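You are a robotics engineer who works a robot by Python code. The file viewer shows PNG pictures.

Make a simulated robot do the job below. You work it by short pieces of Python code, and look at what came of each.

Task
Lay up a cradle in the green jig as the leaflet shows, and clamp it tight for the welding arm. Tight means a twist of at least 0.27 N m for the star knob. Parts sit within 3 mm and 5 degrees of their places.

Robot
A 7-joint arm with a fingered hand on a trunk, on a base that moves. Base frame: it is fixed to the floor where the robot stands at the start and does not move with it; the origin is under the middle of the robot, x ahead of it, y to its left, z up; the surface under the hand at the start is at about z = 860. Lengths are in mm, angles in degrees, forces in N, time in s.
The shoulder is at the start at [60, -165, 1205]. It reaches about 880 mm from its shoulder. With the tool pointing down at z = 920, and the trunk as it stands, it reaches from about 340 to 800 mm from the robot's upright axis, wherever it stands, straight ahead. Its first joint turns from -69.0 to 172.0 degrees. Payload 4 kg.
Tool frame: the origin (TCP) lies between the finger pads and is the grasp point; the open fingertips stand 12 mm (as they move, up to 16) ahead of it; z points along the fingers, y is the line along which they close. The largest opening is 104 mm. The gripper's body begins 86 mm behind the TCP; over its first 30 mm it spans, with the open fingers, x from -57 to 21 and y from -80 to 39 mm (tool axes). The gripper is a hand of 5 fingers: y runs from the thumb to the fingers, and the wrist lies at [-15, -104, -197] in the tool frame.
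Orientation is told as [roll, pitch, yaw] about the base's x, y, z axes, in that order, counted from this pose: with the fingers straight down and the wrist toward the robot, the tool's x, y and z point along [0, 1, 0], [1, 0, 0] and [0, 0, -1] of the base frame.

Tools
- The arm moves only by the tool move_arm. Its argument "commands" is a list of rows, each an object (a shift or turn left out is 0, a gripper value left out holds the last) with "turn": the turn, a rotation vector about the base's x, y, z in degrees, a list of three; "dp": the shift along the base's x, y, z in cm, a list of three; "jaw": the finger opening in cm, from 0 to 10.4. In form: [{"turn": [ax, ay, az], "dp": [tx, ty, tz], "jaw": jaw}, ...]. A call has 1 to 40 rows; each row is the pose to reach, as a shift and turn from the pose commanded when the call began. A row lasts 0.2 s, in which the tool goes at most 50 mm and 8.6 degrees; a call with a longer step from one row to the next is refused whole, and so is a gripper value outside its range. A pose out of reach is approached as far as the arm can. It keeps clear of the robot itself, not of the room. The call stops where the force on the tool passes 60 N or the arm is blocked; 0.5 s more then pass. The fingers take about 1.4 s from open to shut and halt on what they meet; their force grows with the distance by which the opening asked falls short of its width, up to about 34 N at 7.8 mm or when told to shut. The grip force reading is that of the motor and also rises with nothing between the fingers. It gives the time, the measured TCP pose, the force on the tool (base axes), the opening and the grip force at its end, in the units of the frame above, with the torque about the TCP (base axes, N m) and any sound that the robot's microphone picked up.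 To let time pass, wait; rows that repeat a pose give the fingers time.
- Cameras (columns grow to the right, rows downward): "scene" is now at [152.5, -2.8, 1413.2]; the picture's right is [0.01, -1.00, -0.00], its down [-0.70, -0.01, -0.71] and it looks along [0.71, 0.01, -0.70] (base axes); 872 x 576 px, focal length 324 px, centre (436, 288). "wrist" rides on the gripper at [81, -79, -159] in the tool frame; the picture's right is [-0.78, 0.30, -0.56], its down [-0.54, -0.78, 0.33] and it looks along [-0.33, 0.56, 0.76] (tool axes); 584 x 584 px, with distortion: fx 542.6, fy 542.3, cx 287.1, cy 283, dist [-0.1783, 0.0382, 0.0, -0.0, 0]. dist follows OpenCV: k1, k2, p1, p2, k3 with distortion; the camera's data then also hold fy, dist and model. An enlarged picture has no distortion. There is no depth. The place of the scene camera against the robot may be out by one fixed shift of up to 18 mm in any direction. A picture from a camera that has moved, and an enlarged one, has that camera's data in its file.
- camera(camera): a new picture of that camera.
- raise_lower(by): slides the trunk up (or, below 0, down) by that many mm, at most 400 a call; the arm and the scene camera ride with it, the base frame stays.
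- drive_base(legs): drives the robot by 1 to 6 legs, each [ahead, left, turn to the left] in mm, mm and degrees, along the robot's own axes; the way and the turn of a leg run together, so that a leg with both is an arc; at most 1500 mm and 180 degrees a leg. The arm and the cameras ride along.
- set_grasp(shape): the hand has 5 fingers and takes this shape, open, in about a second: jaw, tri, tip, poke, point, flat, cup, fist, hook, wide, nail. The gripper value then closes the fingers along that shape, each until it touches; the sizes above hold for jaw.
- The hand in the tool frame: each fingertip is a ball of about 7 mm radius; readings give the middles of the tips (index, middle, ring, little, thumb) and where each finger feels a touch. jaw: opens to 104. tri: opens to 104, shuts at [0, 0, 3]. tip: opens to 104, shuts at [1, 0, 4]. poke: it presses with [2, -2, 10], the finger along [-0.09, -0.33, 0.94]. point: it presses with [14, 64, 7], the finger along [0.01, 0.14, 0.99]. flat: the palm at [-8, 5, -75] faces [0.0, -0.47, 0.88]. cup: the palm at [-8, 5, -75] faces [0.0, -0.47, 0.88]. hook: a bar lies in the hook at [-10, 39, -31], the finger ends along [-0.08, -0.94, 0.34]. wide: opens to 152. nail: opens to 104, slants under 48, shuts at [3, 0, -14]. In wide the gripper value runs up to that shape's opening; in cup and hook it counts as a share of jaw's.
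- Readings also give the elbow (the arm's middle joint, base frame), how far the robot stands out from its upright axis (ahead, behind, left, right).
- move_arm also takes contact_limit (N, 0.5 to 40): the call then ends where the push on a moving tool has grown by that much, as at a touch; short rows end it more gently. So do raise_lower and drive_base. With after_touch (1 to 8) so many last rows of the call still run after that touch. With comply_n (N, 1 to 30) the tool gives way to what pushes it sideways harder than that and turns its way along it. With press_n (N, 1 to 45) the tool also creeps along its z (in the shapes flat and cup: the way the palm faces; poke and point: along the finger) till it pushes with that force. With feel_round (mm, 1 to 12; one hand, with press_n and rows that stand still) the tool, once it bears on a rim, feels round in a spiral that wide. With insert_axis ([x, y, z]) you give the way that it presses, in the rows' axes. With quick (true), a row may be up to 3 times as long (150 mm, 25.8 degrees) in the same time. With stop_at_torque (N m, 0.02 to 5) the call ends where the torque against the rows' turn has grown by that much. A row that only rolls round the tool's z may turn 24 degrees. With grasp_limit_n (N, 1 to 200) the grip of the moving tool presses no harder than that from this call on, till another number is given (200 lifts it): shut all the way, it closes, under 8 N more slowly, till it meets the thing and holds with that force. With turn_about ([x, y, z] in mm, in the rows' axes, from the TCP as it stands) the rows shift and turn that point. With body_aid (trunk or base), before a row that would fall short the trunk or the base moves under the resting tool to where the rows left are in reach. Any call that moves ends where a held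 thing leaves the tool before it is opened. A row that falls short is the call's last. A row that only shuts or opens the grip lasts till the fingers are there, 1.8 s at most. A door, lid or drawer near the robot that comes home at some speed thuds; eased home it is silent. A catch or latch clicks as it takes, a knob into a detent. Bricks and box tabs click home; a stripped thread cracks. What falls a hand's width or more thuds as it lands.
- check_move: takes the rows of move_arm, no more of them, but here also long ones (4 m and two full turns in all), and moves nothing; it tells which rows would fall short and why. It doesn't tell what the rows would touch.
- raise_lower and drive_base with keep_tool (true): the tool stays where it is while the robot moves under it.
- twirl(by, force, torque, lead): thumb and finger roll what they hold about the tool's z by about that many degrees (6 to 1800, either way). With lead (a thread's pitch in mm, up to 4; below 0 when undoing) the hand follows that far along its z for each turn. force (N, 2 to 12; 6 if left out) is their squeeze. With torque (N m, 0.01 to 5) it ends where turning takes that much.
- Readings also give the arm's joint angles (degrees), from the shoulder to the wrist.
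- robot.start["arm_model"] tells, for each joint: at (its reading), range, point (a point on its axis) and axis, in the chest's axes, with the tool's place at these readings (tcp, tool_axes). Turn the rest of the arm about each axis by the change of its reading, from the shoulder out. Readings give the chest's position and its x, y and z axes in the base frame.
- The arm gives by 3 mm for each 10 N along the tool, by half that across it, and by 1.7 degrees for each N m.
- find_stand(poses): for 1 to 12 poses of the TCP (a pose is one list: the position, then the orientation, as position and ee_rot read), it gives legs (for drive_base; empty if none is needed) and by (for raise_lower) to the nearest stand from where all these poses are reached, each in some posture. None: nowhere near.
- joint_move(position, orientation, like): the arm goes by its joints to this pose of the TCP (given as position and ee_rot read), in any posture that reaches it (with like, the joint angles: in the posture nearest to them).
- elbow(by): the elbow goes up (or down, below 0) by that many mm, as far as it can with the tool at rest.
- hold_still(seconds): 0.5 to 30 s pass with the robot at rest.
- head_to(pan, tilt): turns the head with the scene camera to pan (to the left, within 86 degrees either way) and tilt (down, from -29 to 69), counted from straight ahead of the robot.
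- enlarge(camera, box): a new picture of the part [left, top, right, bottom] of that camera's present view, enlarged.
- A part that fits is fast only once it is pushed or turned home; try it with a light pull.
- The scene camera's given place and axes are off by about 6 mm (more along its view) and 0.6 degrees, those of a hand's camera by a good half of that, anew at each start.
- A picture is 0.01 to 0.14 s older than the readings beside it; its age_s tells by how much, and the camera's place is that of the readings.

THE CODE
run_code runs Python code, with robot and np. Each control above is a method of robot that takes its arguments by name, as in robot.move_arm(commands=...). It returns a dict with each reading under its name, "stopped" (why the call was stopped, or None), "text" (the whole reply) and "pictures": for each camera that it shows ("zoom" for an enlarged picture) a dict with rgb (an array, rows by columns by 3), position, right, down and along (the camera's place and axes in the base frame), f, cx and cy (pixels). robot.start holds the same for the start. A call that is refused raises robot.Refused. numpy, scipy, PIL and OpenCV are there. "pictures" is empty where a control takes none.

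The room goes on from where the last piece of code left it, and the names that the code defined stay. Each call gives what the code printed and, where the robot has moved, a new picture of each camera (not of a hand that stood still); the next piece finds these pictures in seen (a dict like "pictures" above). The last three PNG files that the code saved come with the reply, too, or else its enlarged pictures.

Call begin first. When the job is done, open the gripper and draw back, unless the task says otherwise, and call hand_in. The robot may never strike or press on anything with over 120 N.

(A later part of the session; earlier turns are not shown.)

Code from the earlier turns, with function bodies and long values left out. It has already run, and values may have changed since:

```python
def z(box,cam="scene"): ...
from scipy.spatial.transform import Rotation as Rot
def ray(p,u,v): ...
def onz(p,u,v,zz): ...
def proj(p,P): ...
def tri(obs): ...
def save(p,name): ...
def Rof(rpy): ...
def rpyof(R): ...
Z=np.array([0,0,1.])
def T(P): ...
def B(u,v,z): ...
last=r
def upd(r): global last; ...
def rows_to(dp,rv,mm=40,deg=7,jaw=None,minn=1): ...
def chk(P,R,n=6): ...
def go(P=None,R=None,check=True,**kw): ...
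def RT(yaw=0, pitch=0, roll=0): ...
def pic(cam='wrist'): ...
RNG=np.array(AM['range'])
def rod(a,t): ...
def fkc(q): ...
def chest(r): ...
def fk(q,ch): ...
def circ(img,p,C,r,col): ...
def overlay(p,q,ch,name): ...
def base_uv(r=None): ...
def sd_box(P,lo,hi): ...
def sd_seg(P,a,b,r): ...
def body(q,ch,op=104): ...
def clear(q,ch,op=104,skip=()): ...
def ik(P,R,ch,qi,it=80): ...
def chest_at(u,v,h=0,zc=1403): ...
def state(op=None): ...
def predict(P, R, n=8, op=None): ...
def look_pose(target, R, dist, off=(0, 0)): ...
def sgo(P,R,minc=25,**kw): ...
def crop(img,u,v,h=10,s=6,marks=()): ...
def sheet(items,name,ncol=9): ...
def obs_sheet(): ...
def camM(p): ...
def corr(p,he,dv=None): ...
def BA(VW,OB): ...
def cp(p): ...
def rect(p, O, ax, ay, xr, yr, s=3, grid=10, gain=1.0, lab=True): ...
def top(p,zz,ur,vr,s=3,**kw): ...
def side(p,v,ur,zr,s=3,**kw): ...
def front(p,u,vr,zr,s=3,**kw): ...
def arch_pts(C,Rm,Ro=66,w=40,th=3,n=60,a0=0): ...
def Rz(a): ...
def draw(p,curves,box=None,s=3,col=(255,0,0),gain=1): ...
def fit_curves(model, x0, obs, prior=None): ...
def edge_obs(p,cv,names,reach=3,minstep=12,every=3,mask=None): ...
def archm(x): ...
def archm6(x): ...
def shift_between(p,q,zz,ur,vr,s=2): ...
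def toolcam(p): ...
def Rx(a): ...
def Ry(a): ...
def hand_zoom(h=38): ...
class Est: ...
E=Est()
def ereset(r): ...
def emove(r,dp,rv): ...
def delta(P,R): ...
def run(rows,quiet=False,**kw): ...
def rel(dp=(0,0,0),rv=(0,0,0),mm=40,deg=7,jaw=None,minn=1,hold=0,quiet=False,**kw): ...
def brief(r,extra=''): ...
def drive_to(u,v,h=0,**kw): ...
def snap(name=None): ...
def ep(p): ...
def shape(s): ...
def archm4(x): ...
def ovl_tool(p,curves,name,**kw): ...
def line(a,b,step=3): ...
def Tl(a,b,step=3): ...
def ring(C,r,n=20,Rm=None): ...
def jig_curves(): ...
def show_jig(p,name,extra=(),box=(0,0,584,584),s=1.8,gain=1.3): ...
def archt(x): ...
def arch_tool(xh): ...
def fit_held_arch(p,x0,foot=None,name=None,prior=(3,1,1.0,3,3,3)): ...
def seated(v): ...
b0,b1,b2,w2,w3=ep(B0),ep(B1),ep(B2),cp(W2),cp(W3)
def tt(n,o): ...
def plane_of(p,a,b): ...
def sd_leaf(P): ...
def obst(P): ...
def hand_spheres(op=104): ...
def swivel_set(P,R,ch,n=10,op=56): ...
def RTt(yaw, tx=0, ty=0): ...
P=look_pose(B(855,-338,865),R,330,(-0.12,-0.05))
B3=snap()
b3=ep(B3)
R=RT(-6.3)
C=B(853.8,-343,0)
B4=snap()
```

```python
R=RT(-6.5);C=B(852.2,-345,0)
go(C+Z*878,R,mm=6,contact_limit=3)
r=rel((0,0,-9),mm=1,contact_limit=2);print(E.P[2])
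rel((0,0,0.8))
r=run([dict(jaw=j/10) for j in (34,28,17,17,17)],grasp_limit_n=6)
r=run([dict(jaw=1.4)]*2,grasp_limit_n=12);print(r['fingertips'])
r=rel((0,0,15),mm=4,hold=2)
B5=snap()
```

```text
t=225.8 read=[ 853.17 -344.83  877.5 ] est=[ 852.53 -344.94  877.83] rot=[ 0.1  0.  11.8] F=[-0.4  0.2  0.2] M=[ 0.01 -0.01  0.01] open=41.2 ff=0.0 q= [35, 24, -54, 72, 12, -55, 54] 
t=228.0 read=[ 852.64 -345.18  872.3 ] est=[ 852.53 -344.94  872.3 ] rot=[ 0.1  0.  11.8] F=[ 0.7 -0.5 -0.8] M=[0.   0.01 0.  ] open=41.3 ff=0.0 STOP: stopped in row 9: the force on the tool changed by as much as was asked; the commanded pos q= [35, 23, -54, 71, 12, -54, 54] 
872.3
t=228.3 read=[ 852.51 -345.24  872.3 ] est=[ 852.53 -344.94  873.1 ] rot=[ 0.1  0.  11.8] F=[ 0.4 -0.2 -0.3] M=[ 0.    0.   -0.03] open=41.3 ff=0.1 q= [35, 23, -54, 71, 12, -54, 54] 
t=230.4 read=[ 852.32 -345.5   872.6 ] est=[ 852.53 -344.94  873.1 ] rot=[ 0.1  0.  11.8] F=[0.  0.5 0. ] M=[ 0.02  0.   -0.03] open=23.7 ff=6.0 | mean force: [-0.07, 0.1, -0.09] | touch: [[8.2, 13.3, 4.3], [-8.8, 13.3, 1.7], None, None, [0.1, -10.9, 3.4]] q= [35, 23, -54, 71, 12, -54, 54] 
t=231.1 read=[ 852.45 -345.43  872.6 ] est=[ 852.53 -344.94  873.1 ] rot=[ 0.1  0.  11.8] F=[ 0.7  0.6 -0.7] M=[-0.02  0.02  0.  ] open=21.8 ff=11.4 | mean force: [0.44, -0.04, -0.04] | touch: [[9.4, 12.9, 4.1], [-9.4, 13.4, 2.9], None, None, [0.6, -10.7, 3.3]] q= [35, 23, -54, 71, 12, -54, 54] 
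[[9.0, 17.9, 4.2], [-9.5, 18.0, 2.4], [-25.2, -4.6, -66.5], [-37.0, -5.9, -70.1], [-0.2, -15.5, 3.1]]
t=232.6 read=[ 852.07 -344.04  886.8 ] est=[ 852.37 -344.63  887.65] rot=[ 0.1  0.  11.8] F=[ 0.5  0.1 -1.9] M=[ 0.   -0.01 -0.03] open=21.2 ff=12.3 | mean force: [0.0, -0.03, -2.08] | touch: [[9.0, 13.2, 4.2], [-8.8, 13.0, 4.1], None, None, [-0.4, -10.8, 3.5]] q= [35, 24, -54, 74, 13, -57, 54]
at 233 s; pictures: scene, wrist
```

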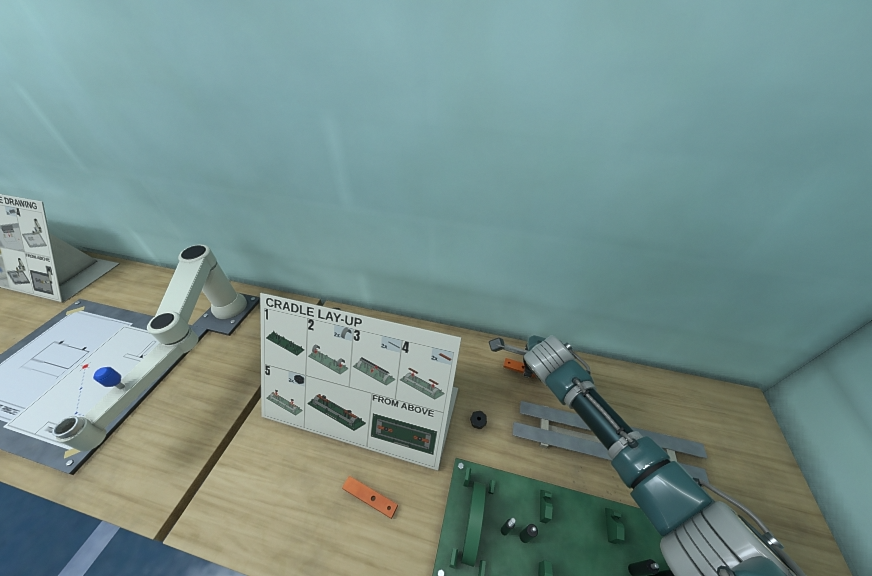

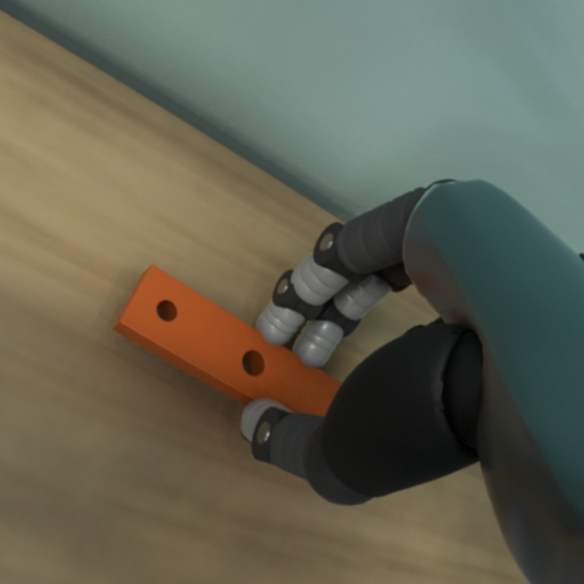

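```python
sgo(B(850,-560,890),RT(0),mm=15,minc=15)
r=go(B(850,-560,877),RT(0),mm=3,contact_limit=3)
r=rel((0,0,-7),mm=1,contact_limit=2.5)
r=run([dict(jaw=j/10) for j in (24,30,38,38)])
rel((0,0,40),mm=10)
B6=snap('a.png')
sgo(B(780,-480,1200),RT(60,0));state()
```

```text
t=236.7 read=[ 850.43 -560.47  890.7 ] est=[ 850.19 -560.21  890.32] rot=[ 0.  -0.2 18.2] F=[ 0.1 -0.2 -2.7] M=[ 0.01 -0.02  0.02] open=21.2 ff=12.2 | touch: [[8.5, 13.6, 3.9], [-8.7, 12.7, 2.8], None, None, [1.5, -11.2, 2.6]] q= [36, 45, -52, 66, 45, -36, 23] 
t=238.1 read=[ 851.09 -560.38  876.4 ] est=[ 850.34 -560.12  876.81] rot=[ 0.1 -0.2 18.2] F=[ 0.8 -1.  -2.4] M=[ 0.   -0.01 -0.01] open=21.1 ff=12.3 | touch: [[7.8, 13.1, 3.9], [-8.1, 13.1, 5.1], None, None, [0.2, -11.4, 3.5]] q= [36, 44, -53, 64, 45, -34, 22] 
t=239.9 read=[ 850.93 -561.48  872.3 ] est=[ 850.34 -560.12  872.3 ] rot=[ 0.  -0.2 18.2] F=[ 0.7 -1.4 -0.6] M=[-0.02 -0.03  0.  ] open=21.1 ff=11.9 STOP: stopped in row 7: the force on the tool changed by as much as was asked; the commanded pos | touch: [[8.6, 13.2, 3.5], [-8.2, 12.6, 2.9], None, None, [-0.1, -11.1, 3.7]] q= [36, 43, -53, 63, 45, -34, 21] 
t=242.0 read=[ 850.84 -561.14  872.4 ] est=[ 850.34 -560.12  872.3 ] rot=[ 0.1 -0.2 18.2] F=[-0.7  1.  -0.3] M=[-0.02 -0.01  0.  ] open=38.6 ff=0.1 | mean force: [0.18, 0.05, -0.12] q= [36, 43, -53, 63, 45, -34, 21] 
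t=243.2 read=[ 850.04 -559.08  912.4 ] est=[ 850.24 -559.75  912.34] rot=[ 0.  -0.3 18.2] F=[-0.1 -0.9  0.4] M=[-0.01  0.02  0.02] open=38.7 ff=0.1 q= [36, 47, -51, 70, 44, -39, 24] 
t=246.1 read=[ 779.88 -481.11 1201.2 ] est=[ 779.92 -480.77 1200.83] rot=[-0.3 -0.2 78.4] F=[-0.5  1.2  0. ] M=[0.02 0.02 0.  ] open=38.7 ff=0.1 q= [58, 60, -45, 94, 96, -75, -35] 
clear [(125.0, 'wall', 'ring'), (159.0, 'side', 'upper'), (261.0, 'leaf', 'f'), (352.0, 'table', 'th')] elbow [ 448.89 -686.68 1314.9 ]
at 246 s; pictures: scene, wrist, a.png
```

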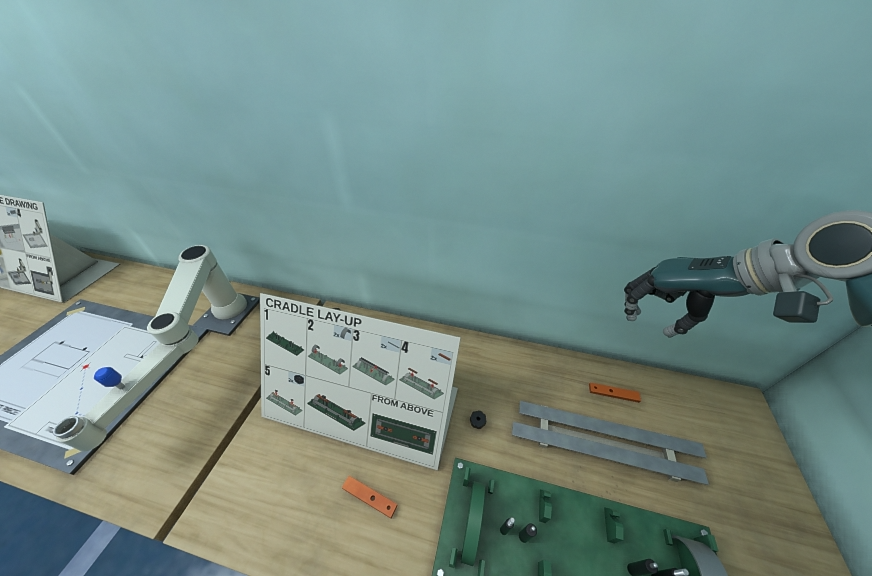

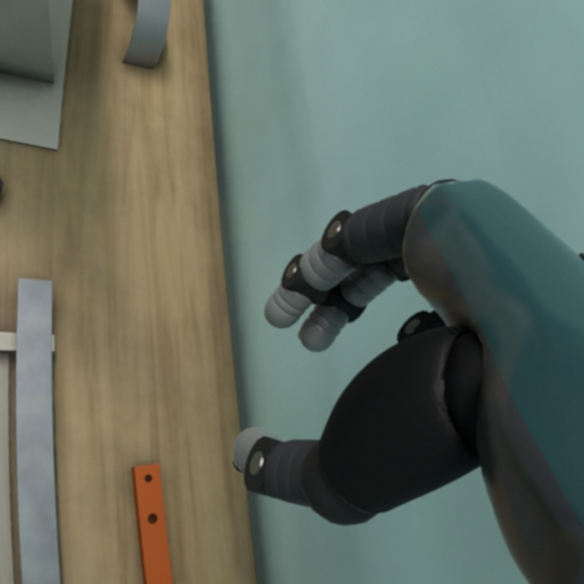

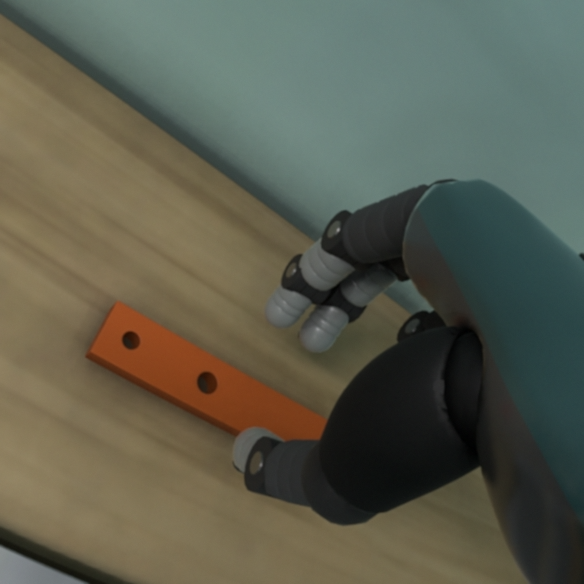

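```python
def sim(q,ch,way,op=56,n=5):
    p0,R0_,_,_=fk(q,ch);out=[]
    for P,R in way:
        rv=Rot.from_matrix(R@R0_.T).as_rotvec();worst={}
        for i in range(1,n+1):
            q2=ik(p0+(P-p0)*i/n,Rot.from_rotvec(rv*i/n).as_matrix()@R0_,ch,q)
            if q2 is None: return out+[None]
            q=q2
            for d,k,nn in clear(q,ch,op):
                if k not in worst or d<worst[k][0]: worst[k]=(d,k,nn)
        out.append((sorted(worst.values())[:2],q.round().astype(int).tolist(),T(fk(q,ch)[2][3]).round().astype(int).tolist()));p0,R0_=P,R
    return out
def best_path(ch,way,op,n=14):
    # start at the last (deepest) pose in many postures, and go back out
    res=[]
    for c,q,el in swivel_set(*way[0],ch,n=n,op=op):
        if q[5]>0 and False: continue
        o=sim(np.array(q,float),ch,way,op,n=4)
        if o[-1] is not None: res.append((min(x[0][0][0] for x in o),o))
    res.sort(key=lambda r:-r[0]);return res
for bs in ((290,-150,45),(290,-250,45),(280,-150,60)):
    ch=chest_at(*bs);R=RT(94)
    res=best_path(ch,[(B(859,25,917),R),(B(859,25,960),R),(B(850,-250,960),R),(B(840,-280,1200),R)],104)
    print(bs,[r[0] for r in res]);[print('   ',x) for x in res[0][1]]
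for bs in ((280,-40,60),(260,-40,75)):
  for yaw,ty in ((90,-10),(100,-14),(80,-8)):
    ch=chest_at(*bs);R=RTt(yaw,0,ty)
    res=best_path(ch,[(B(905,215,882),R),(B(890,215,930),R),(B(880,-200,930),R)],56)
    print(bs,yaw,ty,[r[0] for r in res]);[print('   ',x) for x in (res[0][1] if res else [])]
```

```text
(290, -150, 45) [20.0, 20.0, 20.0, 19.0, 19.0, 19.0, 19.0, 19.0, 19.0, 19.0, 19.0, 19.0, 14.0, -14.0]
    ([(33.0, 'wall', 'wrist'), (42.0, 'leaf', 'cam')], [45, 58, -75, 76, 106, -33, -53], [743, -321, 1271])
    ([(23.0, 'leaf', 'cam'), (32.0, 'wall', 'wrist')], [49, 62, -76, 83, 103, -35, -47], [747, -336, 1294])
    ([(20.0, 'leaf', 'cam'), (36.0, 'wall', 'wrist')], [21, 92, -71, 86, 160, -35, -109], [692, -459, 1400])
    ([(50.0, 'wall', 'wrist'), (88.0, 'leaf', 'f')], [26, 123, -61, 102, 163, -53, -97], [605, -479, 1563])
(290, -250, 45) [19.0, 19.0, 19.0, 19.0, 19.0, 19.0, 19.0, 19.0, 19.0, 19.0, 19.0, 19.0, 19.0, -18.0]
    ([(30.0, 'wall', 'wrist'), (42.0, 'leaf', 'cam')], [54, 45, -81, 65, 102, -34, -47], [752, -335, 1257])
    ([(23.0, 'leaf', 'cam'), (31.0, 'wall', 'wrist')], [58, 48, -82, 72, 99, -36, -40], [761, -349, 1280])
    ([(19.0, 'leaf', 'cam'), (33.0, 'wall', 'wrist')], [35, 84, -75, 90, 134, -31, -81], [708, -537, 1362])
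    ([(49.0, 'wall', 'wrist'), (88.0, 'leaf', 'f')], [47, 108, -60, 108, 132, -54, -62], [636, -598, 1472])
(280, -150, 60) [20.0, 20.0, 20.0, 20.0, 20.0, 20.0, 20.0, 20.0, 20.0, 19.0, 19.0, 12.0, -27.0, -43.0]
    ([(38.0, 'wall', 'wrist'), (42.0, 'leaf', 'cam')], [54, 76, -100, 80, 146, -20, -79], [771, -274, 1342])
    ([(23.0, 'leaf', 'cam'), (36.0, 'wall', 'wrist')], [63, 81, -104, 86, 135, -22, -67], [768, -293, 1367])
    ([(20.0, 'leaf', 'cam'), (42.0, 'wall', 'wrist')], [82, 109, -135, 84, 162, -40, -115], [681, -430, 1403])
    ([(50.0, 'wall', 'wrist'), (88.0, 'leaf', 'f')], [58, 134, -88, 99, 151, -61, -92], [580, -473, 1521])
(280, -40, 60) 90 -10 [10.0, 10.0, 10.0, 10.0, 9.0, -24.0, -37.0]
    ([(10.0, 'wall', 'ring'), (30.0, 'table', 'th')], [75, 56, -136, 67, 40, 10, 43], [782, -45, 1340])
    ([(14.0, 'wall', 'ring'), (34.0, 'stand', 'cam')], [88, 61, -143, 79, 38, 4, 45], [789, -66, 1382])
    ([(28.0, 'wall', 'ring'), (33.0, 'stand', 'cam')], [78, 104, -147, 75, 19, 38, 30], [698, -303, 1403])
(280, -40, 60) 100 -14 [18.0, 16.0, 16.0, 16.0, 16.0, 16.0, 15.0, 6.0, 5.0, 1.0, -28.0, -43.0]
    ([(18.0, 'wall', 'ring'), (29.0, 'table', 'th')], [46, 62, -86, 65, 128, -17, -78], [765, -105, 1283])
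    ([(22.0, 'wall', 'ring'), (43.0, 'table', 'th')], [59, 69, -99, 78, 116, -14, -60], [777, -121, 1328])
    ([(31.0, 'stand', 'cam'), (33.0, 'leaf', 'fore')], [-52, 43, 46, 73, 110, -62, -112], [571, -348, 1247])
(280, -40, 60) 80 -8 [5.0, 5.0, 5.0, 5.0, 5.0, 3.0, 3.0, 2.0, 2.0, 1.0, 1.0, -41.0, -46.0, -46.0]
    ([(5.0, 'wall', 'ring'), (28.0, 'stand', 'cam')], [46, 62, -85, 69, 85, -13, -17], [765, -108, 1284])
    ([(9.0, 'wall', 'ring'), (25.0, 'stand', 'cam')], [48, 69, -84, 81, 70, -18, 0], [771, -133, 1312])
    ([(23.0, 'wall', 'ring'), (28.0, 'leaf', 'cam')], [23, 97, -109, 78, 54, 41, 16], [735, -254, 1424])
(260, -40, 75) 90 -10 [10.0, 9.0, 8.0, 8.0, 8.0, 6.0, -3.0, -48.0]
    ([(10.0, 'wall', 'ring'), (31.0, 'table', 'th')], [73, 71, -142, 66, 59, 18, 30], [767, -2, 1355])
    ([(14.0, 'wall', 'ring'), (34.0, 'stand', 'cam')], [89, 80, -147, 78, 37, 9, 44], [771, -48, 1387])
    ([(28.0, 'wall', 'ring'), (33.0, 'stand', 'cam')], [99, 130, -147, 64, -14, 47, 49], [635, -295, 1355])
(260, -40, 75) 100 -14 [18.0, 18.0, 18.0, 18.0, 18.0, 18.0, 18.0, 18.0, 14.0, 14.0, 13.0, 13.0, 4.0]
    ([(18.0, 'wall', 'ring'), (30.0, 'table', 'th')], [73, 71, -144, 65, 55, 23, 24], [767, 1, 1353])
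    ([(22.0, 'wall', 'ring'), (43.0, 'table', 'th')], [89, 80, -147, 77, 34, 13, 37], [771, -47, 1386])
    ([(31.0, 'stand', 'cam'), (35.0, 'wall', 'ring')], [19, 84, -146, 61, 84, 77, -1], [757, -115, 1356])
(260, -40, 75) 80 -8 [5.0, 5.0, 5.0, 5.0, 5.0, 5.0, 5.0, 4.0, 4.0, 4.0, -47.0, -48.0]
    ([(5.0, 'wall', 'ring'), (26.0, 'stand', 'cam')], [53, 76, -110, 69, 42, 6, 44], [765, -39, 1339])
    ([(9.0, 'wall', 'ring'), (25.0, 'stand', 'cam')], [77, 83, -130, 81, 36, 1, 50], [769, -63, 1379])
    ([(23.0, 'wall', 'ring'), (28.0, 'leaf', 'cam')], [24, 88, -147, 68, 87, 69, 13], [758, -120, 1376])
at 246 s; pictures: none, as the robot has not moved
```

```python
sgo(B(620,-450,1260),RT(50,0));state()
print(last['stands out'])
drive_to(285,-200,45)
robot.head_to(pan=-45,tilt=55);state()
print(chk(B(850,-340,1150),RT(98)),predict(B(850,-340,1150),RT(98)))
```

```text
t=248.2 read=[ 618.69 -449.71 1259.7 ] est=[ 619.33 -449.85 1259.85] rot=[ 0.2  0.2 68.4] F=[-0.7  0.3  0. ] M=[ 0.01  0.03 -0.02] open=38.7 ff=0.0 q= [51, 87, -38, 131, 102, -65, -7] 
clear [(110.0, 'side', 'upper'), (275.0, 'leaf', 'f'), (287.0, 'wall', 'ring'), (361.0, 'stand', 'tip')] elbow [ 320.88 -737.76 1390.7 ]
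[452.0, 240.0, 240.0, 579.0]
t=251.1 read=[ 712.01  -77.38 1260.  ] est=[ 712.01  -77.38 1260.  ] rot=[  0.2   0.3 113.8] F=[ 0.2 -0.3  0.9] M=[-0.01 -0.01  0.02] open=38.7 ff=0.2 q= [51, 87, -38, 131, 102, -65, -7] 
base [ 282.01 -199.54   45.  ] [452.0, 240.0, 240.0, 578.0]
clear [(115.0, 'leaf', 'tip'), (154.0, 'stand', 'tip'), (175.0, 'wall', 'wrist'), (356.0, 'side', 'upper')] elbow [ 708.9  -487.76 1391.2 ]
every row is in reach ([(45.0, 'wall', 'wrist', 8), (67.0, 'leaf', 'tip', 4), (126.0, 'stand', 'tip', 3)], array([ 54.49, 113.17, -78.43,  97.73, 141.87, -59.43, -88.38]))
at 253 s; pictures: scene, wrist
```

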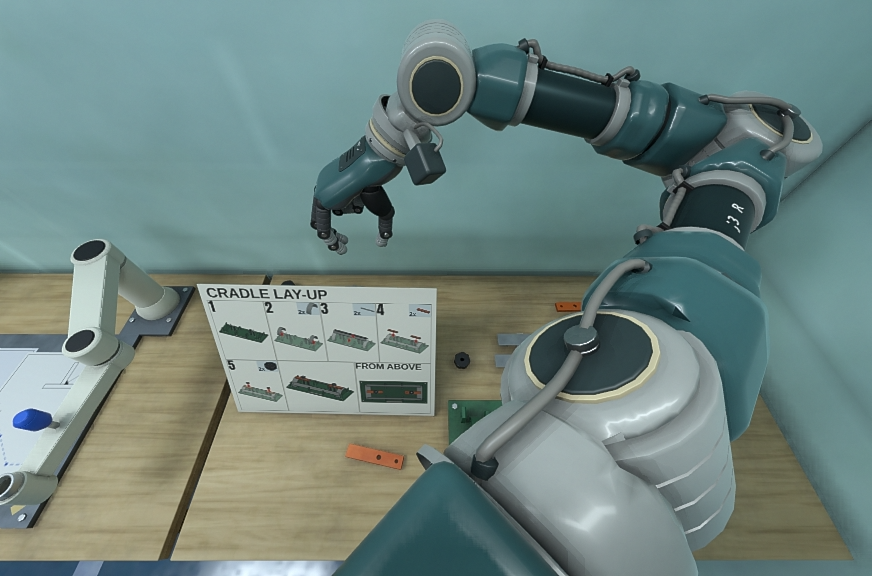

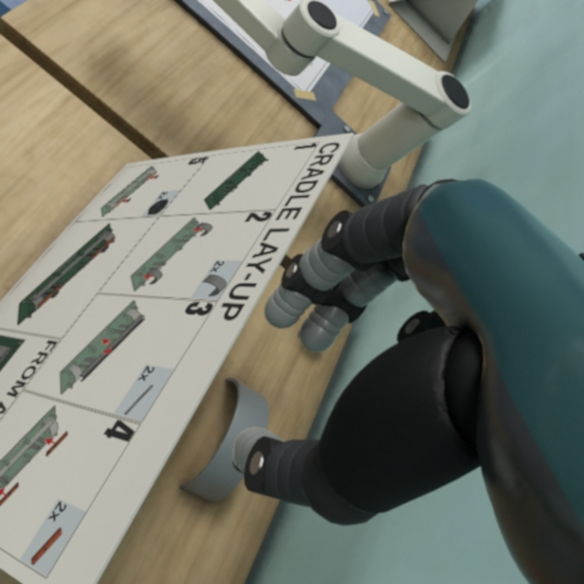

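```python
def chestc():
    c,C=chest(last);tp=fk(last['joint angles'],(c,C))[0];return c+(E.P-tp),C
def state(op=None):
    c=clear(last['joint angles'],chestc(),op or last['opening']); print('clear',c[:4],'elbow',T(last['elbow']),'q',np.round(last['joint angles']));return c
def predict(P,R,n=8,op=None):
    dp,rv=delta(P,R);q=np.array(last['joint angles']);ch=chestc();q=np.clip(q,RNG[:,0],RNG[:,1])
    p0,Rr,_,_=fk(q,ch);worst={}
    for i in range(1,n+1):
        q2=ik(p0+dp*i/n,Rot.from_rotvec(rv*i/n,degrees=True).as_matrix()@Rr,ch,q)
        if q2 is None: print('ik fail at',i);break
        q=q2
        for d,k,nn in clear(q,ch,op or last['opening']):
            if k not in worst or d<worst[k][0]: worst[k]=(d,k,nn,i)
    return sorted(worst.values())[:3],q
def ggo(P,R,chunk=35,minc=14,mm=12,**kw):
    c=chk(P,R)
    if not c.startswith('every row'): print('NOT MOVED:',c);raise RuntimeError('reach')
    dp,rv=delta(P,R);n=max(1,int(np.ceil(max(np.linalg.norm(dp)/chunk,np.linalg.norm(rv)/10))))
    P0=E.P.copy();R0_=E.R.copy();lo=(999,)
    for i in range(1,n+1):
        Pi=P0+dp*i/n;Ri=Rot.from_rotvec(rv*i/n,degrees=True).as_matrix()@R0_
        w,q=predict(Pi,Ri,n=2)
        if w[0][0]<minc: print('HALT before step',i,w);state();raise RuntimeError('clear')
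        r=go(Pi,Ri,check=False,mm=mm,quiet=True,**kw)
        c=clear(last['joint angles'],chestc(),last['opening']);lo=min(lo,c[0])
        if r['stopped']: brief(r);return r
    brief(r);print('   least clearance',lo,'elbow',T(last['elbow']));return r
R=RT(97)
sgo(B(850,-330,1230),R,jaw=104)
ggo(B(855,-330,955),R,chunk=70,mm=25)
ggo(B(858,-120,955),R)
B7=snap();state()
```

```text
t=255.5 read=[ 852.73 -329.94 1230.3 ] est=[ 851.72 -329.96 1230.19] rot=[ -0.1   0.2 115.4] F=[0.2 0.2 0.2] M=[-0.02  0.02 -0.02] open=103.7 ff=0.0 q= [58, 115, -68, 99, 138, -69, -76] 
t=260.8 read=[ 854.82 -330.63  956.2 ] est=[ 854.96 -330.15  955.29] rot=[  0.2   0.  115.4] F=[-0.8 -0.3  0.2] M=[ 0.   -0.01  0.01] open=103.7 ff=0.1 q= [56, 93, -105, 83, 159, -41, -113] 
   least clearance (37.0, 'wall', 'wrist') elbow [ 682.03 -516.79 1394.9 ]
t=268.6 read=[ 857.04 -120.39  954.9 ] est=[ 857.87 -120.05  954.99] rot=[  0.2   0.  115.4] F=[0.3 0.4 0.2] M=[ 0.02 -0.04  0.  ] open=103.7 ff=0.0 q= [65, 74, -103, 87, 130, -29, -72] 
   least clearance (31.0, 'leaf', 'cam') elbow [ 738.55 -430.89 1349.8 ]
clear [(31.0, 'leaf', 'cam'), (32.0, 'wall', 'wrist'), (91.0, 'stand', 'tip'), (105.0, 'table', 'th')] elbow [ 738.55 -430.89 1349.8 ] q [  65.   74. -103.   87.  130.  -29.  -72.]
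at 269 s; pictures: scene, wrist
```

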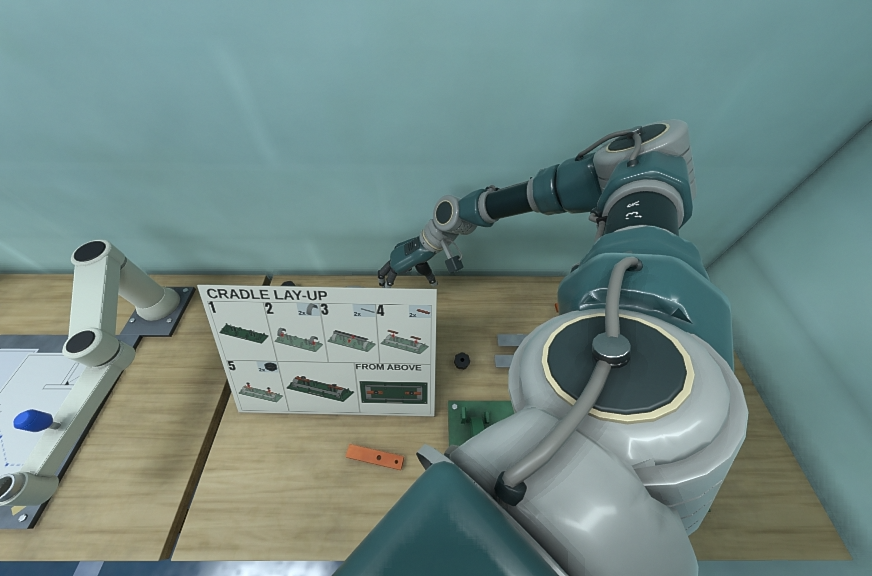

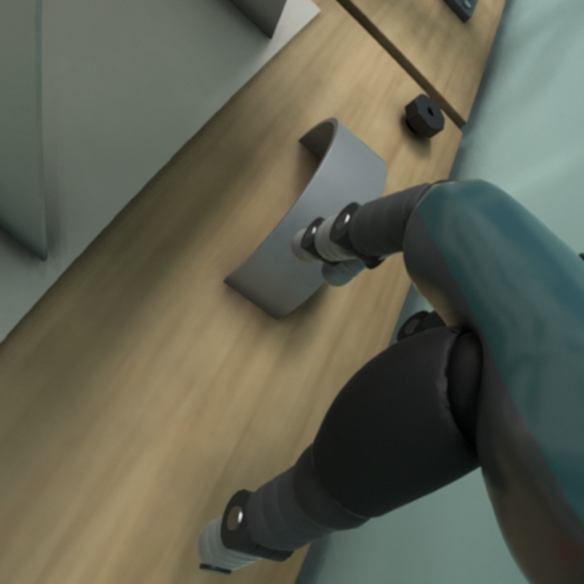

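```python
b7=ep(B7)
f=[T(onz(b7,*q,860)) for q in ((224,281),(280,319),(299,141))];print(f)
tt('knob2',[(b7,430,111),(w2,120,138),(b1,371,187)])
d=f[2]-f[0];ang=np.degrees(np.arctan2(d[1],d[0]));cen=(f[0]+f[2])/2+20*np.array([d[1],-d[0],0])/np.linalg.norm(d);print(ang,cen)
ggo(B(cen[0],cen[1]-8,955),RT(96),contact_limit=4)
B8=snap();state()
```

```text
[array([842.27, -39.37, 860.  ]), array([883.35, -34.68, 860.  ]), array([831.16,  94.28, 860.  ])]
knob2 [903.11 213.23 887.04] [0.8, 0.38, 1.09]
94.74861033820274 [856.65  29.11 860.  ]
t=276.8 read=[856.36  20.23 955.7 ] est=[856.61  21.   955.09] rot=[ -0.2   0.  114.1] F=[ 0.1 -0.5  0.2] M=[ 0.01  0.01 -0.01] open=103.7 ff=0.0 q= [74, 56, -110, 80, 120, -26, -51] 
   least clearance (24.0, 'leaf', 'cam') elbow [ 774.33 -325.92 1333.1 ]
clear [(24.0, 'leaf', 'cam'), (32.0, 'wall', 'wrist'), (49.0, 'stand', 'cam'), (105.0, 'table', 'th')] elbow [ 774.33 -325.92 1333.1 ] q [  74.   56. -110.   80.  120.  -26.  -51.]
at 277 s; pictures: scene, wrist
```

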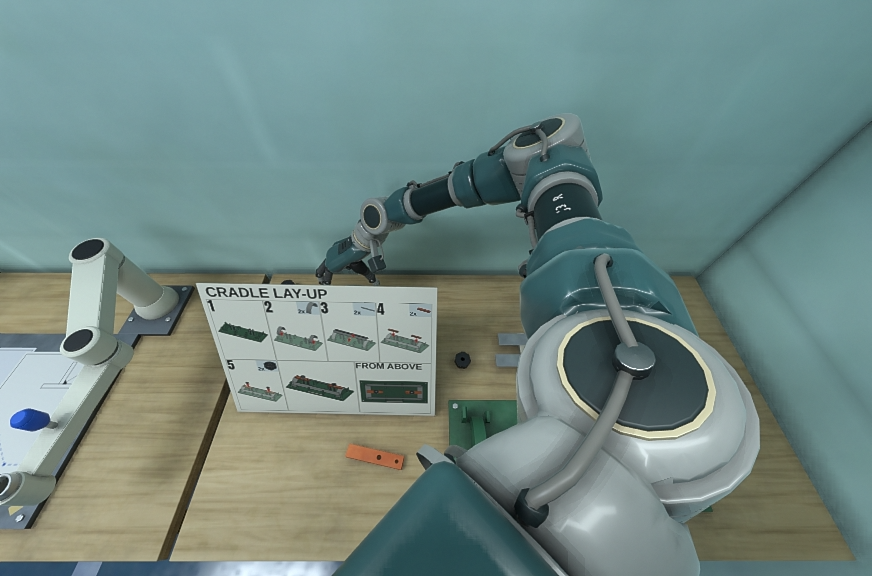

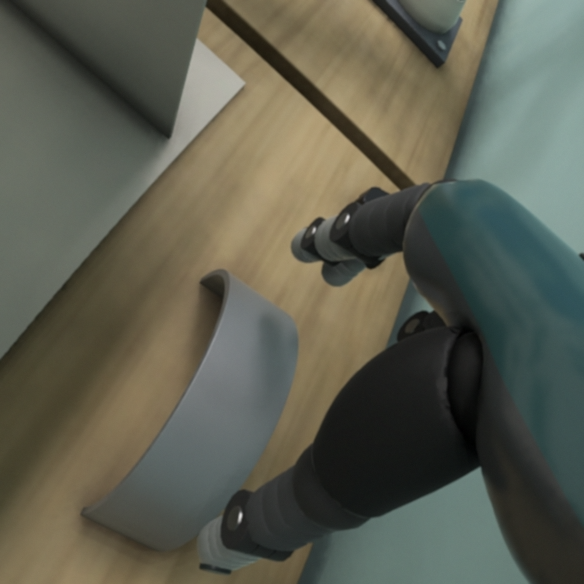

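```python
b8=ep(B8)
print(T(onz(b8,81,511,860)),T(onz(b8,199,282,860)))
R=RT(95)
ggo(B(cen[0],cen[1],935),R,mm=6,contact_limit=3)
ggo(B(cen[0],cen[1],913),R,mm=3,contact_limit=3)
r=run([dict(jaw=9.0)]*3,grasp_limit_n=4)
B9=snap('a.png')
ggo(E.P+B(0,-60,0),R,chunk=30,mm=4)
B10=snap()
```

```text
[841.98 -41.1  860.  ] [830.82  91.04 860.  ]
t=278.8 read=[856.63  29.31 935.2 ] est=[856.64  29.13 935.02] rot=[  0.1  -0.1 113.2] F=[ 0.9  0.  -0.5] M=[-0.01  0.01 -0.01] open=103.7 ff=0.1 q= [72, 53, -109, 76, 123, -24, -54] 
   least clearance (33.0, 'leaf', 'cam') elbow [ 772.62 -313.56 1320.3 ]
t=280.9 read=[856.88  27.54 913.7 ] est=[856.67  28.93 913.08] rot=[  0.1  -0.1 113.2] F=[0.1 0.8 0.7] M=[ 0.02 -0.01  0.  ] open=103.7 ff=0.0 q= [68, 51, -107, 73, 124, -24, -57] 
   least clearance (34.0, 'wall', 'wrist') elbow [ 770.62 -308.78 1306.  ]
t=282.2 read=[857.    30.76 914.9 ] est=[856.67  28.93 913.08] rot=[  0.   -0.2 113.2] F=[ 0.  -0.1  4. ] M=[-0.03 -0.03  0.  ] open=96.2 ff=4.1 | mean force: [0.14, -0.16, 1.46] | touch: [[7.6, 46.8, 7.9], None, None, None, [0.4, -49.7, 7.3]] q= [68, 51, -107, 73, 124, -24, -57] 
t=287.5 read=[856.7 -29.7 916.4] est=[856.68 -30.93 913.43] rot=[  0.   -0.5 113.2] F=[-0.4  2.2  3.8] M=[ 0.11  0.04 -0.05] open=96.1 ff=4.3 | touch: [[8.0, 48.8, 7.6], [-10.0, 48.9, 8.6], None, None, [-1.2, -48.1, 8.1]] q= [65, 60, -105, 78, 127, -24, -63] 
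   least clearance (31.0, 'stand', 'cam') elbow [ 764.32 -360.   1311.9 ]
at 288 s; pictures: scene, wrist, a.png
```

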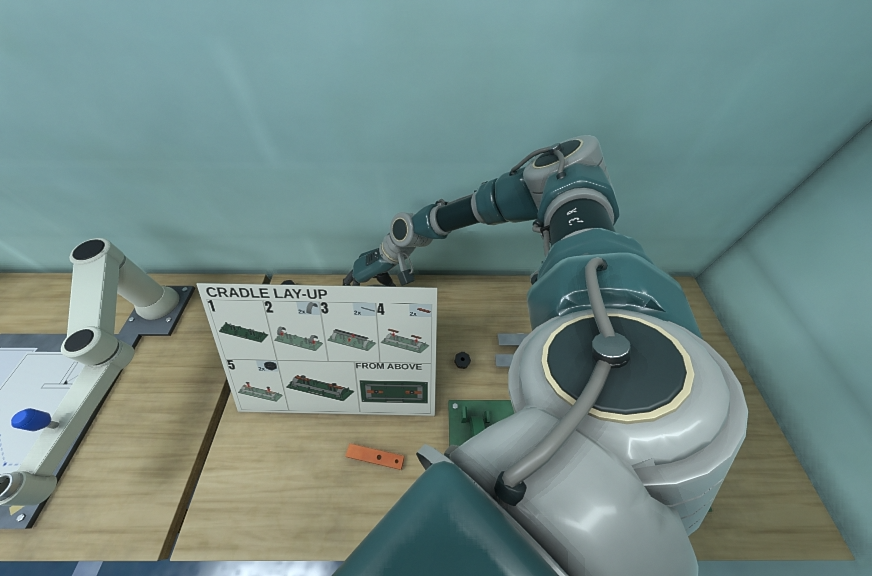

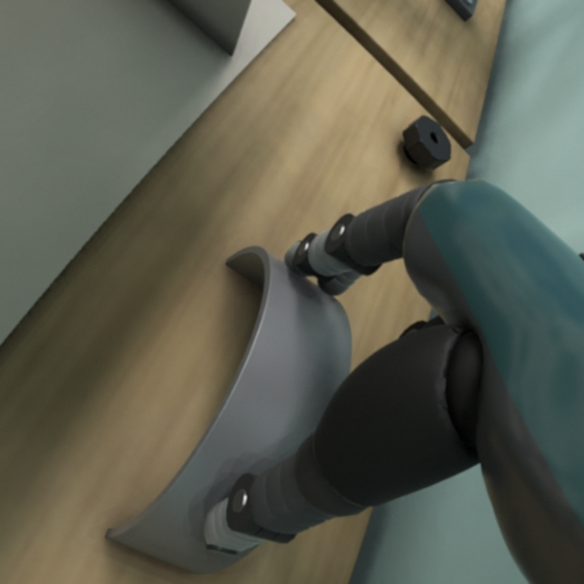

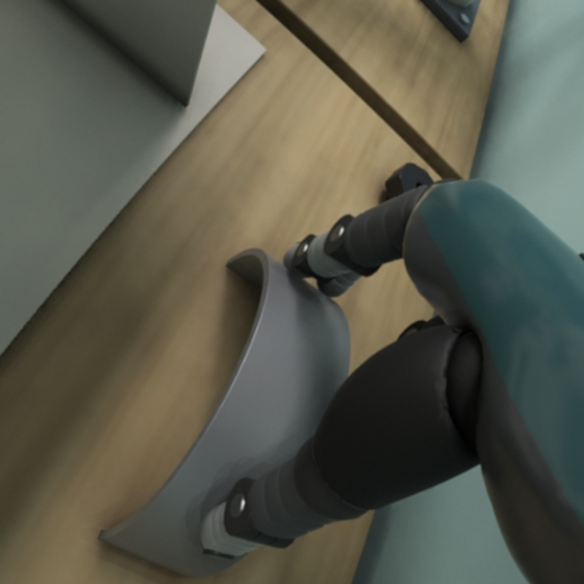

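```python
ggo(B(856,-190,914),R,chunk=40,mm=6)
B11=snap('a.png')
assert last.get('touch') and last['opening']>90
ggo(B(855,-350,914),R,chunk=40,mm=6)
r=run([dict(jaw=10.4)]*2)
ggo(B(855,-350,990),R,chunk=40,mm=10)
B12=snap()
```

```text
t=294.9 read=[ 855.62 -188.39  915.7 ] est=[ 855.95 -189.79  914.22] rot=[  0.   -0.5 113.3] F=[-0.5  1.8  5.5] M=[0.11 0.05 0.05] open=96.6 ff=3.6 | touch: [[8.2, 48.9, 7.7], [-9.2, 48.5, 8.7], None, None, [-0.6, -48.7, 7.6]] q= [50, 78, -95, 84, 144, -28, -91] 
   least clearance (37.0, 'wall', 'wrist') elbow [ 723.39 -461.79 1338.6 ]
t=303.2 read=[ 855.05 -349.03  914.8 ] est=[ 855.01 -349.88  914.1 ] rot=[  0.   -0.4 113.3] F=[-0.7  3.1  6.5] M=[0.16 0.09 0.  ] open=95.9 ff=3.8 | touch: [[7.9, 49.3, 8.3], [-8.8, 50.3, 8.1], None, None, [0.3, -48.5, 8.4]] q= [-18, 87, -36, 75, 166, -42, -121] 
   least clearance (38.0, 'wall', 'wrist') elbow [ 691.4  -509.14 1366.  ]
t=309.5 read=[ 855.05 -348.4   915.6 ] est=[ 855.01 -349.88  914.1 ] rot=[  0.3  -0.8 113.3] F=[ 0.4 -0.1 -0.7] M=[ 0.01 -0.01 -0.02] open=97.4 ff=0.1 | mean force: [0.03, 0.32, 0.49] q= [-22, 87, -33, 75, 166, -42, -120] 
t=313.1 read=[ 854.07 -351.03  988.4 ] est=[ 854.88 -350.14  989.79] rot=[  0.    0.2 113.3] F=[ 0.1 -0.1  0.1] M=[ 0.   -0.01 -0.02] open=102.9 ff=0.1 q= [-68, 72, 40, 86, 128, -53, -92] 
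   least clearance (42.0, 'wall', 'wrist') elbow [ 621.13 -561.74 1349.9 ]
at 314 s; pictures: scene, wrist, a.png
```

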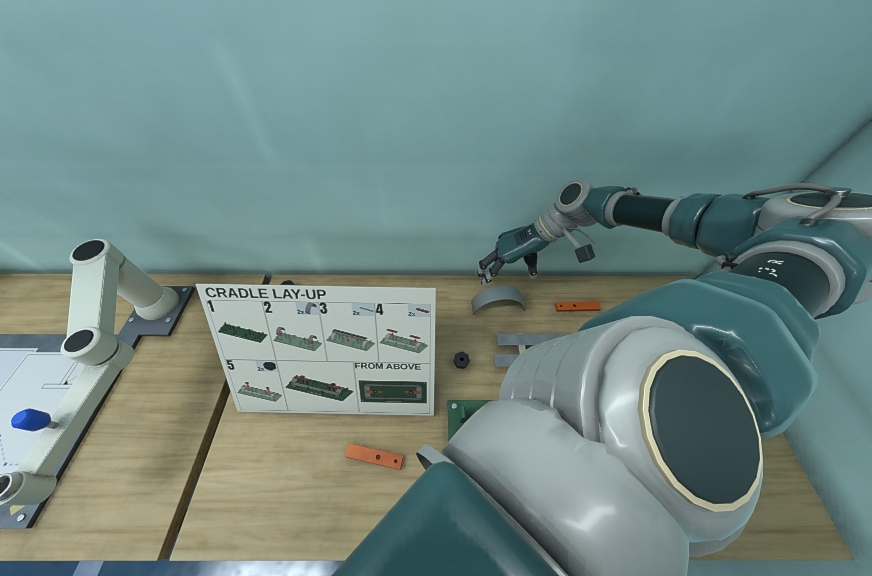

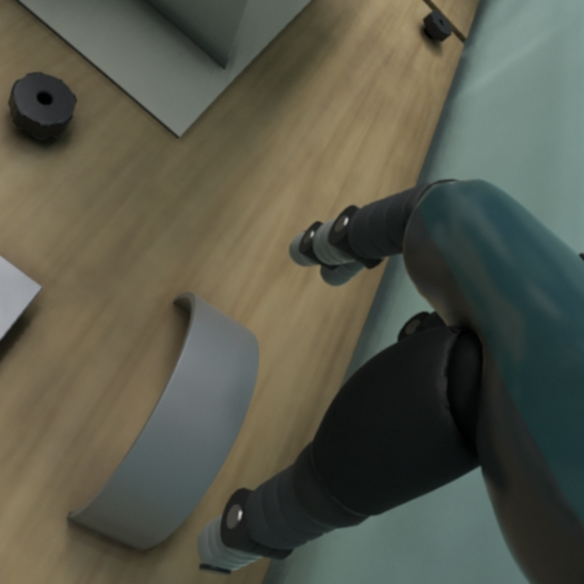

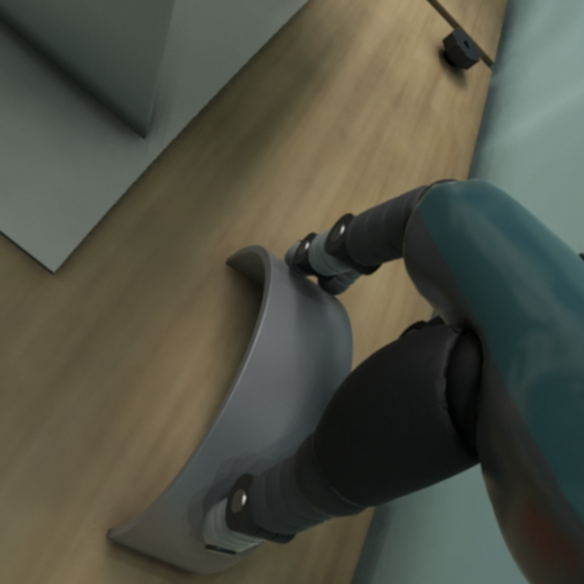

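```python
b12=ep(B12)
K1=tt('knob1',[(b12,44,97),(b1,29,296),(b0,99,145)])
save(np.hstack([top(b12,K1[2],(665,730),(-278,-212),8,grid=5,gain=2.2,lab=False),crop(B10['rgb'],426,143,33,8)[:520,:520]]),'a.png')
K2=tt('knob2',[(b7,430,111),(w2,120,138),(b1,371,187),(ep(B10),433.5,137.5)])
b10=ep(B10);o=b10['position'];d=K2-o;d[2]=0;d/=np.linalg.norm(d)
save(rect(b10,K2*[1,1,0],np.cross(d,Z),Z,(-30,30),(905,845),10,grid=5,gain=2.2),'b.png')
ggo(B(800,-330,1230),RT(90),chunk=80,mm=25)
```

```text
knob1 [ 699.1  -248.3   892.33] [1.8, 1.22, 0.64]
knob2 [903.92 214.51 884.4 ] [1.55, 0.8, 2.26, 3.8]
t=318.7 read=[ 800.58 -329.96 1229.7 ] est=[ 800.11 -329.99 1229.94] rot=[ -0.2   0.2 108. ] F=[-0.2  0.4 -0.6] M=[ 0.   -0.01  0.01] open=102.9 ff=0.0 q= [-48, 56, 76, 113, 106, -96, -47] 
   least clearance (57.0, 'wall', 'wrist') elbow [ 562.48 -567.41 1277.3 ]
at 319 s; pictures: scene, wrist, a.png, b.png
```

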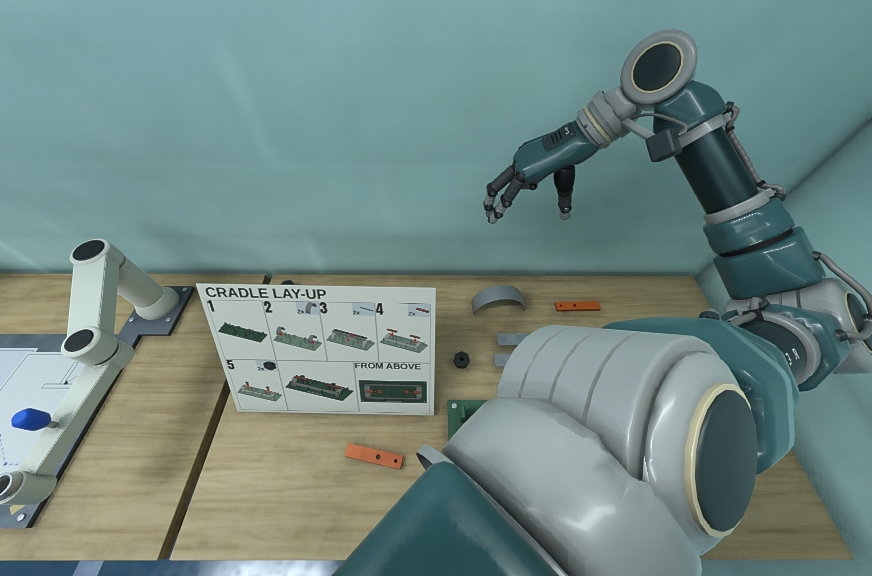

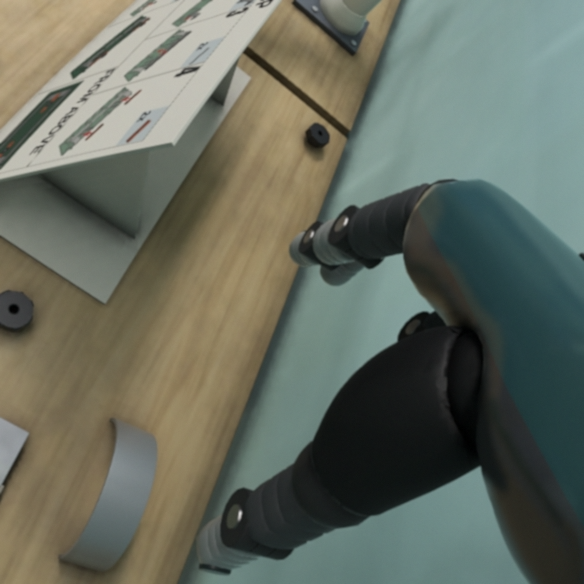

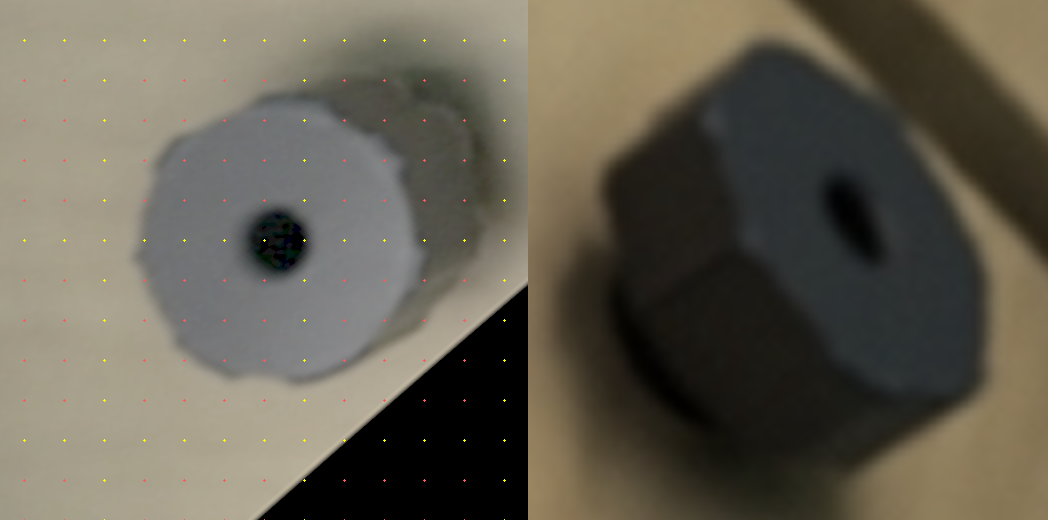

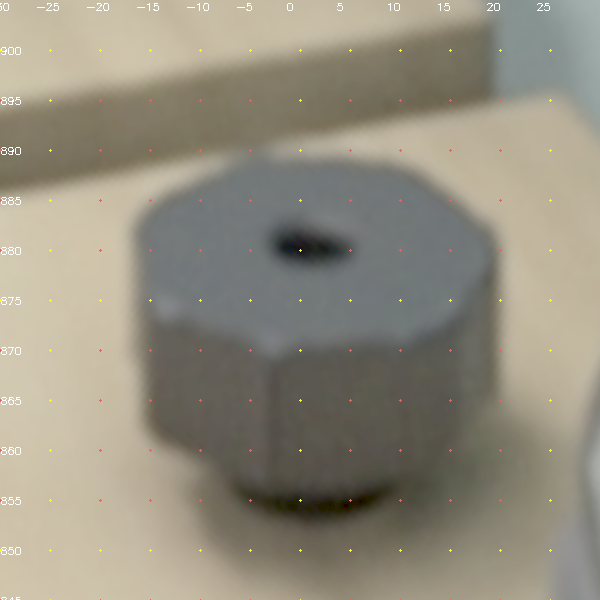

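```python
for p,q in ((b7,(430,111)),(w2,(120,138)),(b1,(371,187))): print(T(onz(p,*q,883)))
for P,R in ((B(720,-50,1300),RT(70)),(B(700,50,1280),RT(80)),(B(620,0,1280),RT(80))):
    print(chk(P,R)[:60],predict(P,R))
```

```text
[905.83 220.15 883.  ]
[905.33 216.06 883.  ]
[903.77 220.82 883.  ]
every row is in reach ([(109.0, 'leaf', 'tip', 2), (113.0, 'wall', 'wrist', 1), (165.0, 'stand', 'tip', 4)], array([-47.56, 100.13,  66.83, 133.7 ,  89.48, -66.66,  31.21]))
every row is in reach ([(101.0, 'leaf', 'tip', 2), (113.0, 'wall', 'wrist', 1), (148.0, 'stand', 'tip', 3)], array([-51.04, 120.96,  60.2 , 124.64,  89.31, -50.75,  32.19]))
every row is in reach ([(96.0, 'leaf', 'tip', 2), (123.0, 'wall', 'wrist', 1), (146.0, 'stand', 'tip', 4)], array([-48.16, 116.25,  64.52, 141.95,  84.42, -57.11,  47.22]))
at 319 s; pictures: scene, wrist
```

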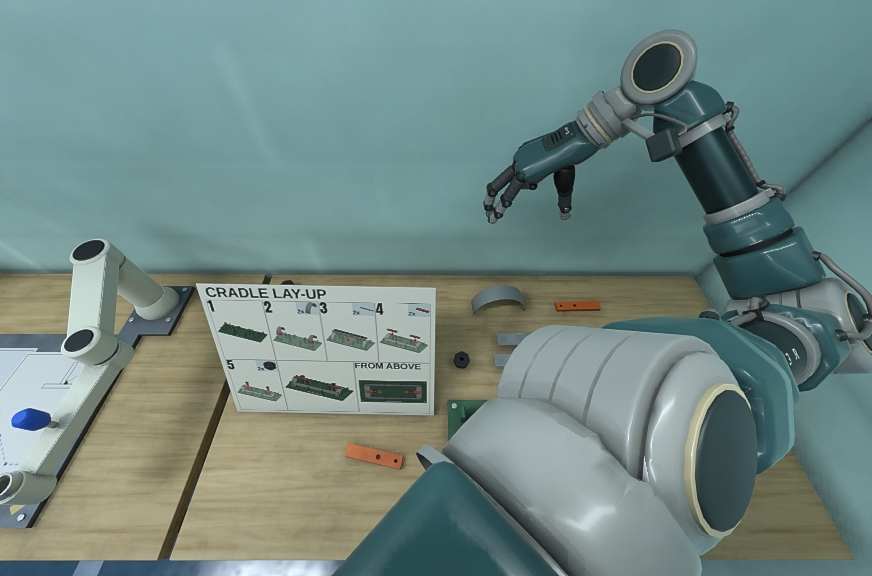

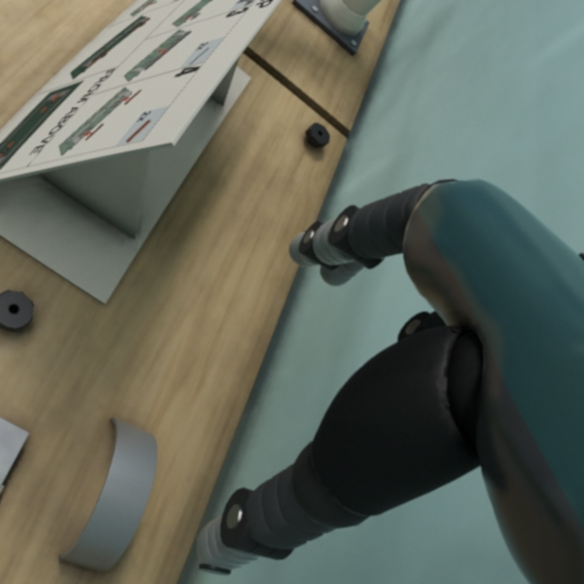

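```python
ggo(B(740,-110,1290),RT(75),chunk=80,mm=25)
q=np.array(last['joint angles']);ch=chestc()
def jm_plan(P,R,like):
    q=np.array(last['joint angles']);ch=chestc();q2=ik(P,R,ch,np.array(like,float))
    if q2 is None: print('no ik');return None
    worst=(999,);dev=0
    for t in np.linspace(0,1,15):
        qq=q+(q2-q)*t;worst=min(worst,clear(qq,ch,last['opening'])[0]);dev=max(dev,np.linalg.norm(fk(qq,ch)[0]-(E.P+(P-E.P)*t)))
    print('target q',q2.round(),'worst',worst,'deviation',round(dev));return q2
like=q.copy();like[2]=q[2]+q[0]-55;like[0]=55
q2=jm_plan(E.P,E.R,like)
```

```text
t=322.7 read=[ 740.55 -109.25 1288.7 ] est=[ 740.13 -109.82 1289.68] rot=[ 0.2 -0.1 93.4] F=[ 0.1  0.2 -0.6] M=[ 0.04 -0.01 -0.01] open=102.9 ff=0.1 q= [-44, 86, 66, 133, 96, -71, 11] 
   least clearance (110.0, 'leaf', 'tip') elbow [ 684.14 -513.59 1388.9 ]
target q [ 52.  97. -34. 133.  99. -63.  10.] worst (142.0, 'leaf', 'tip') deviation 24
at 323 s; pictures: scene, wrist
```

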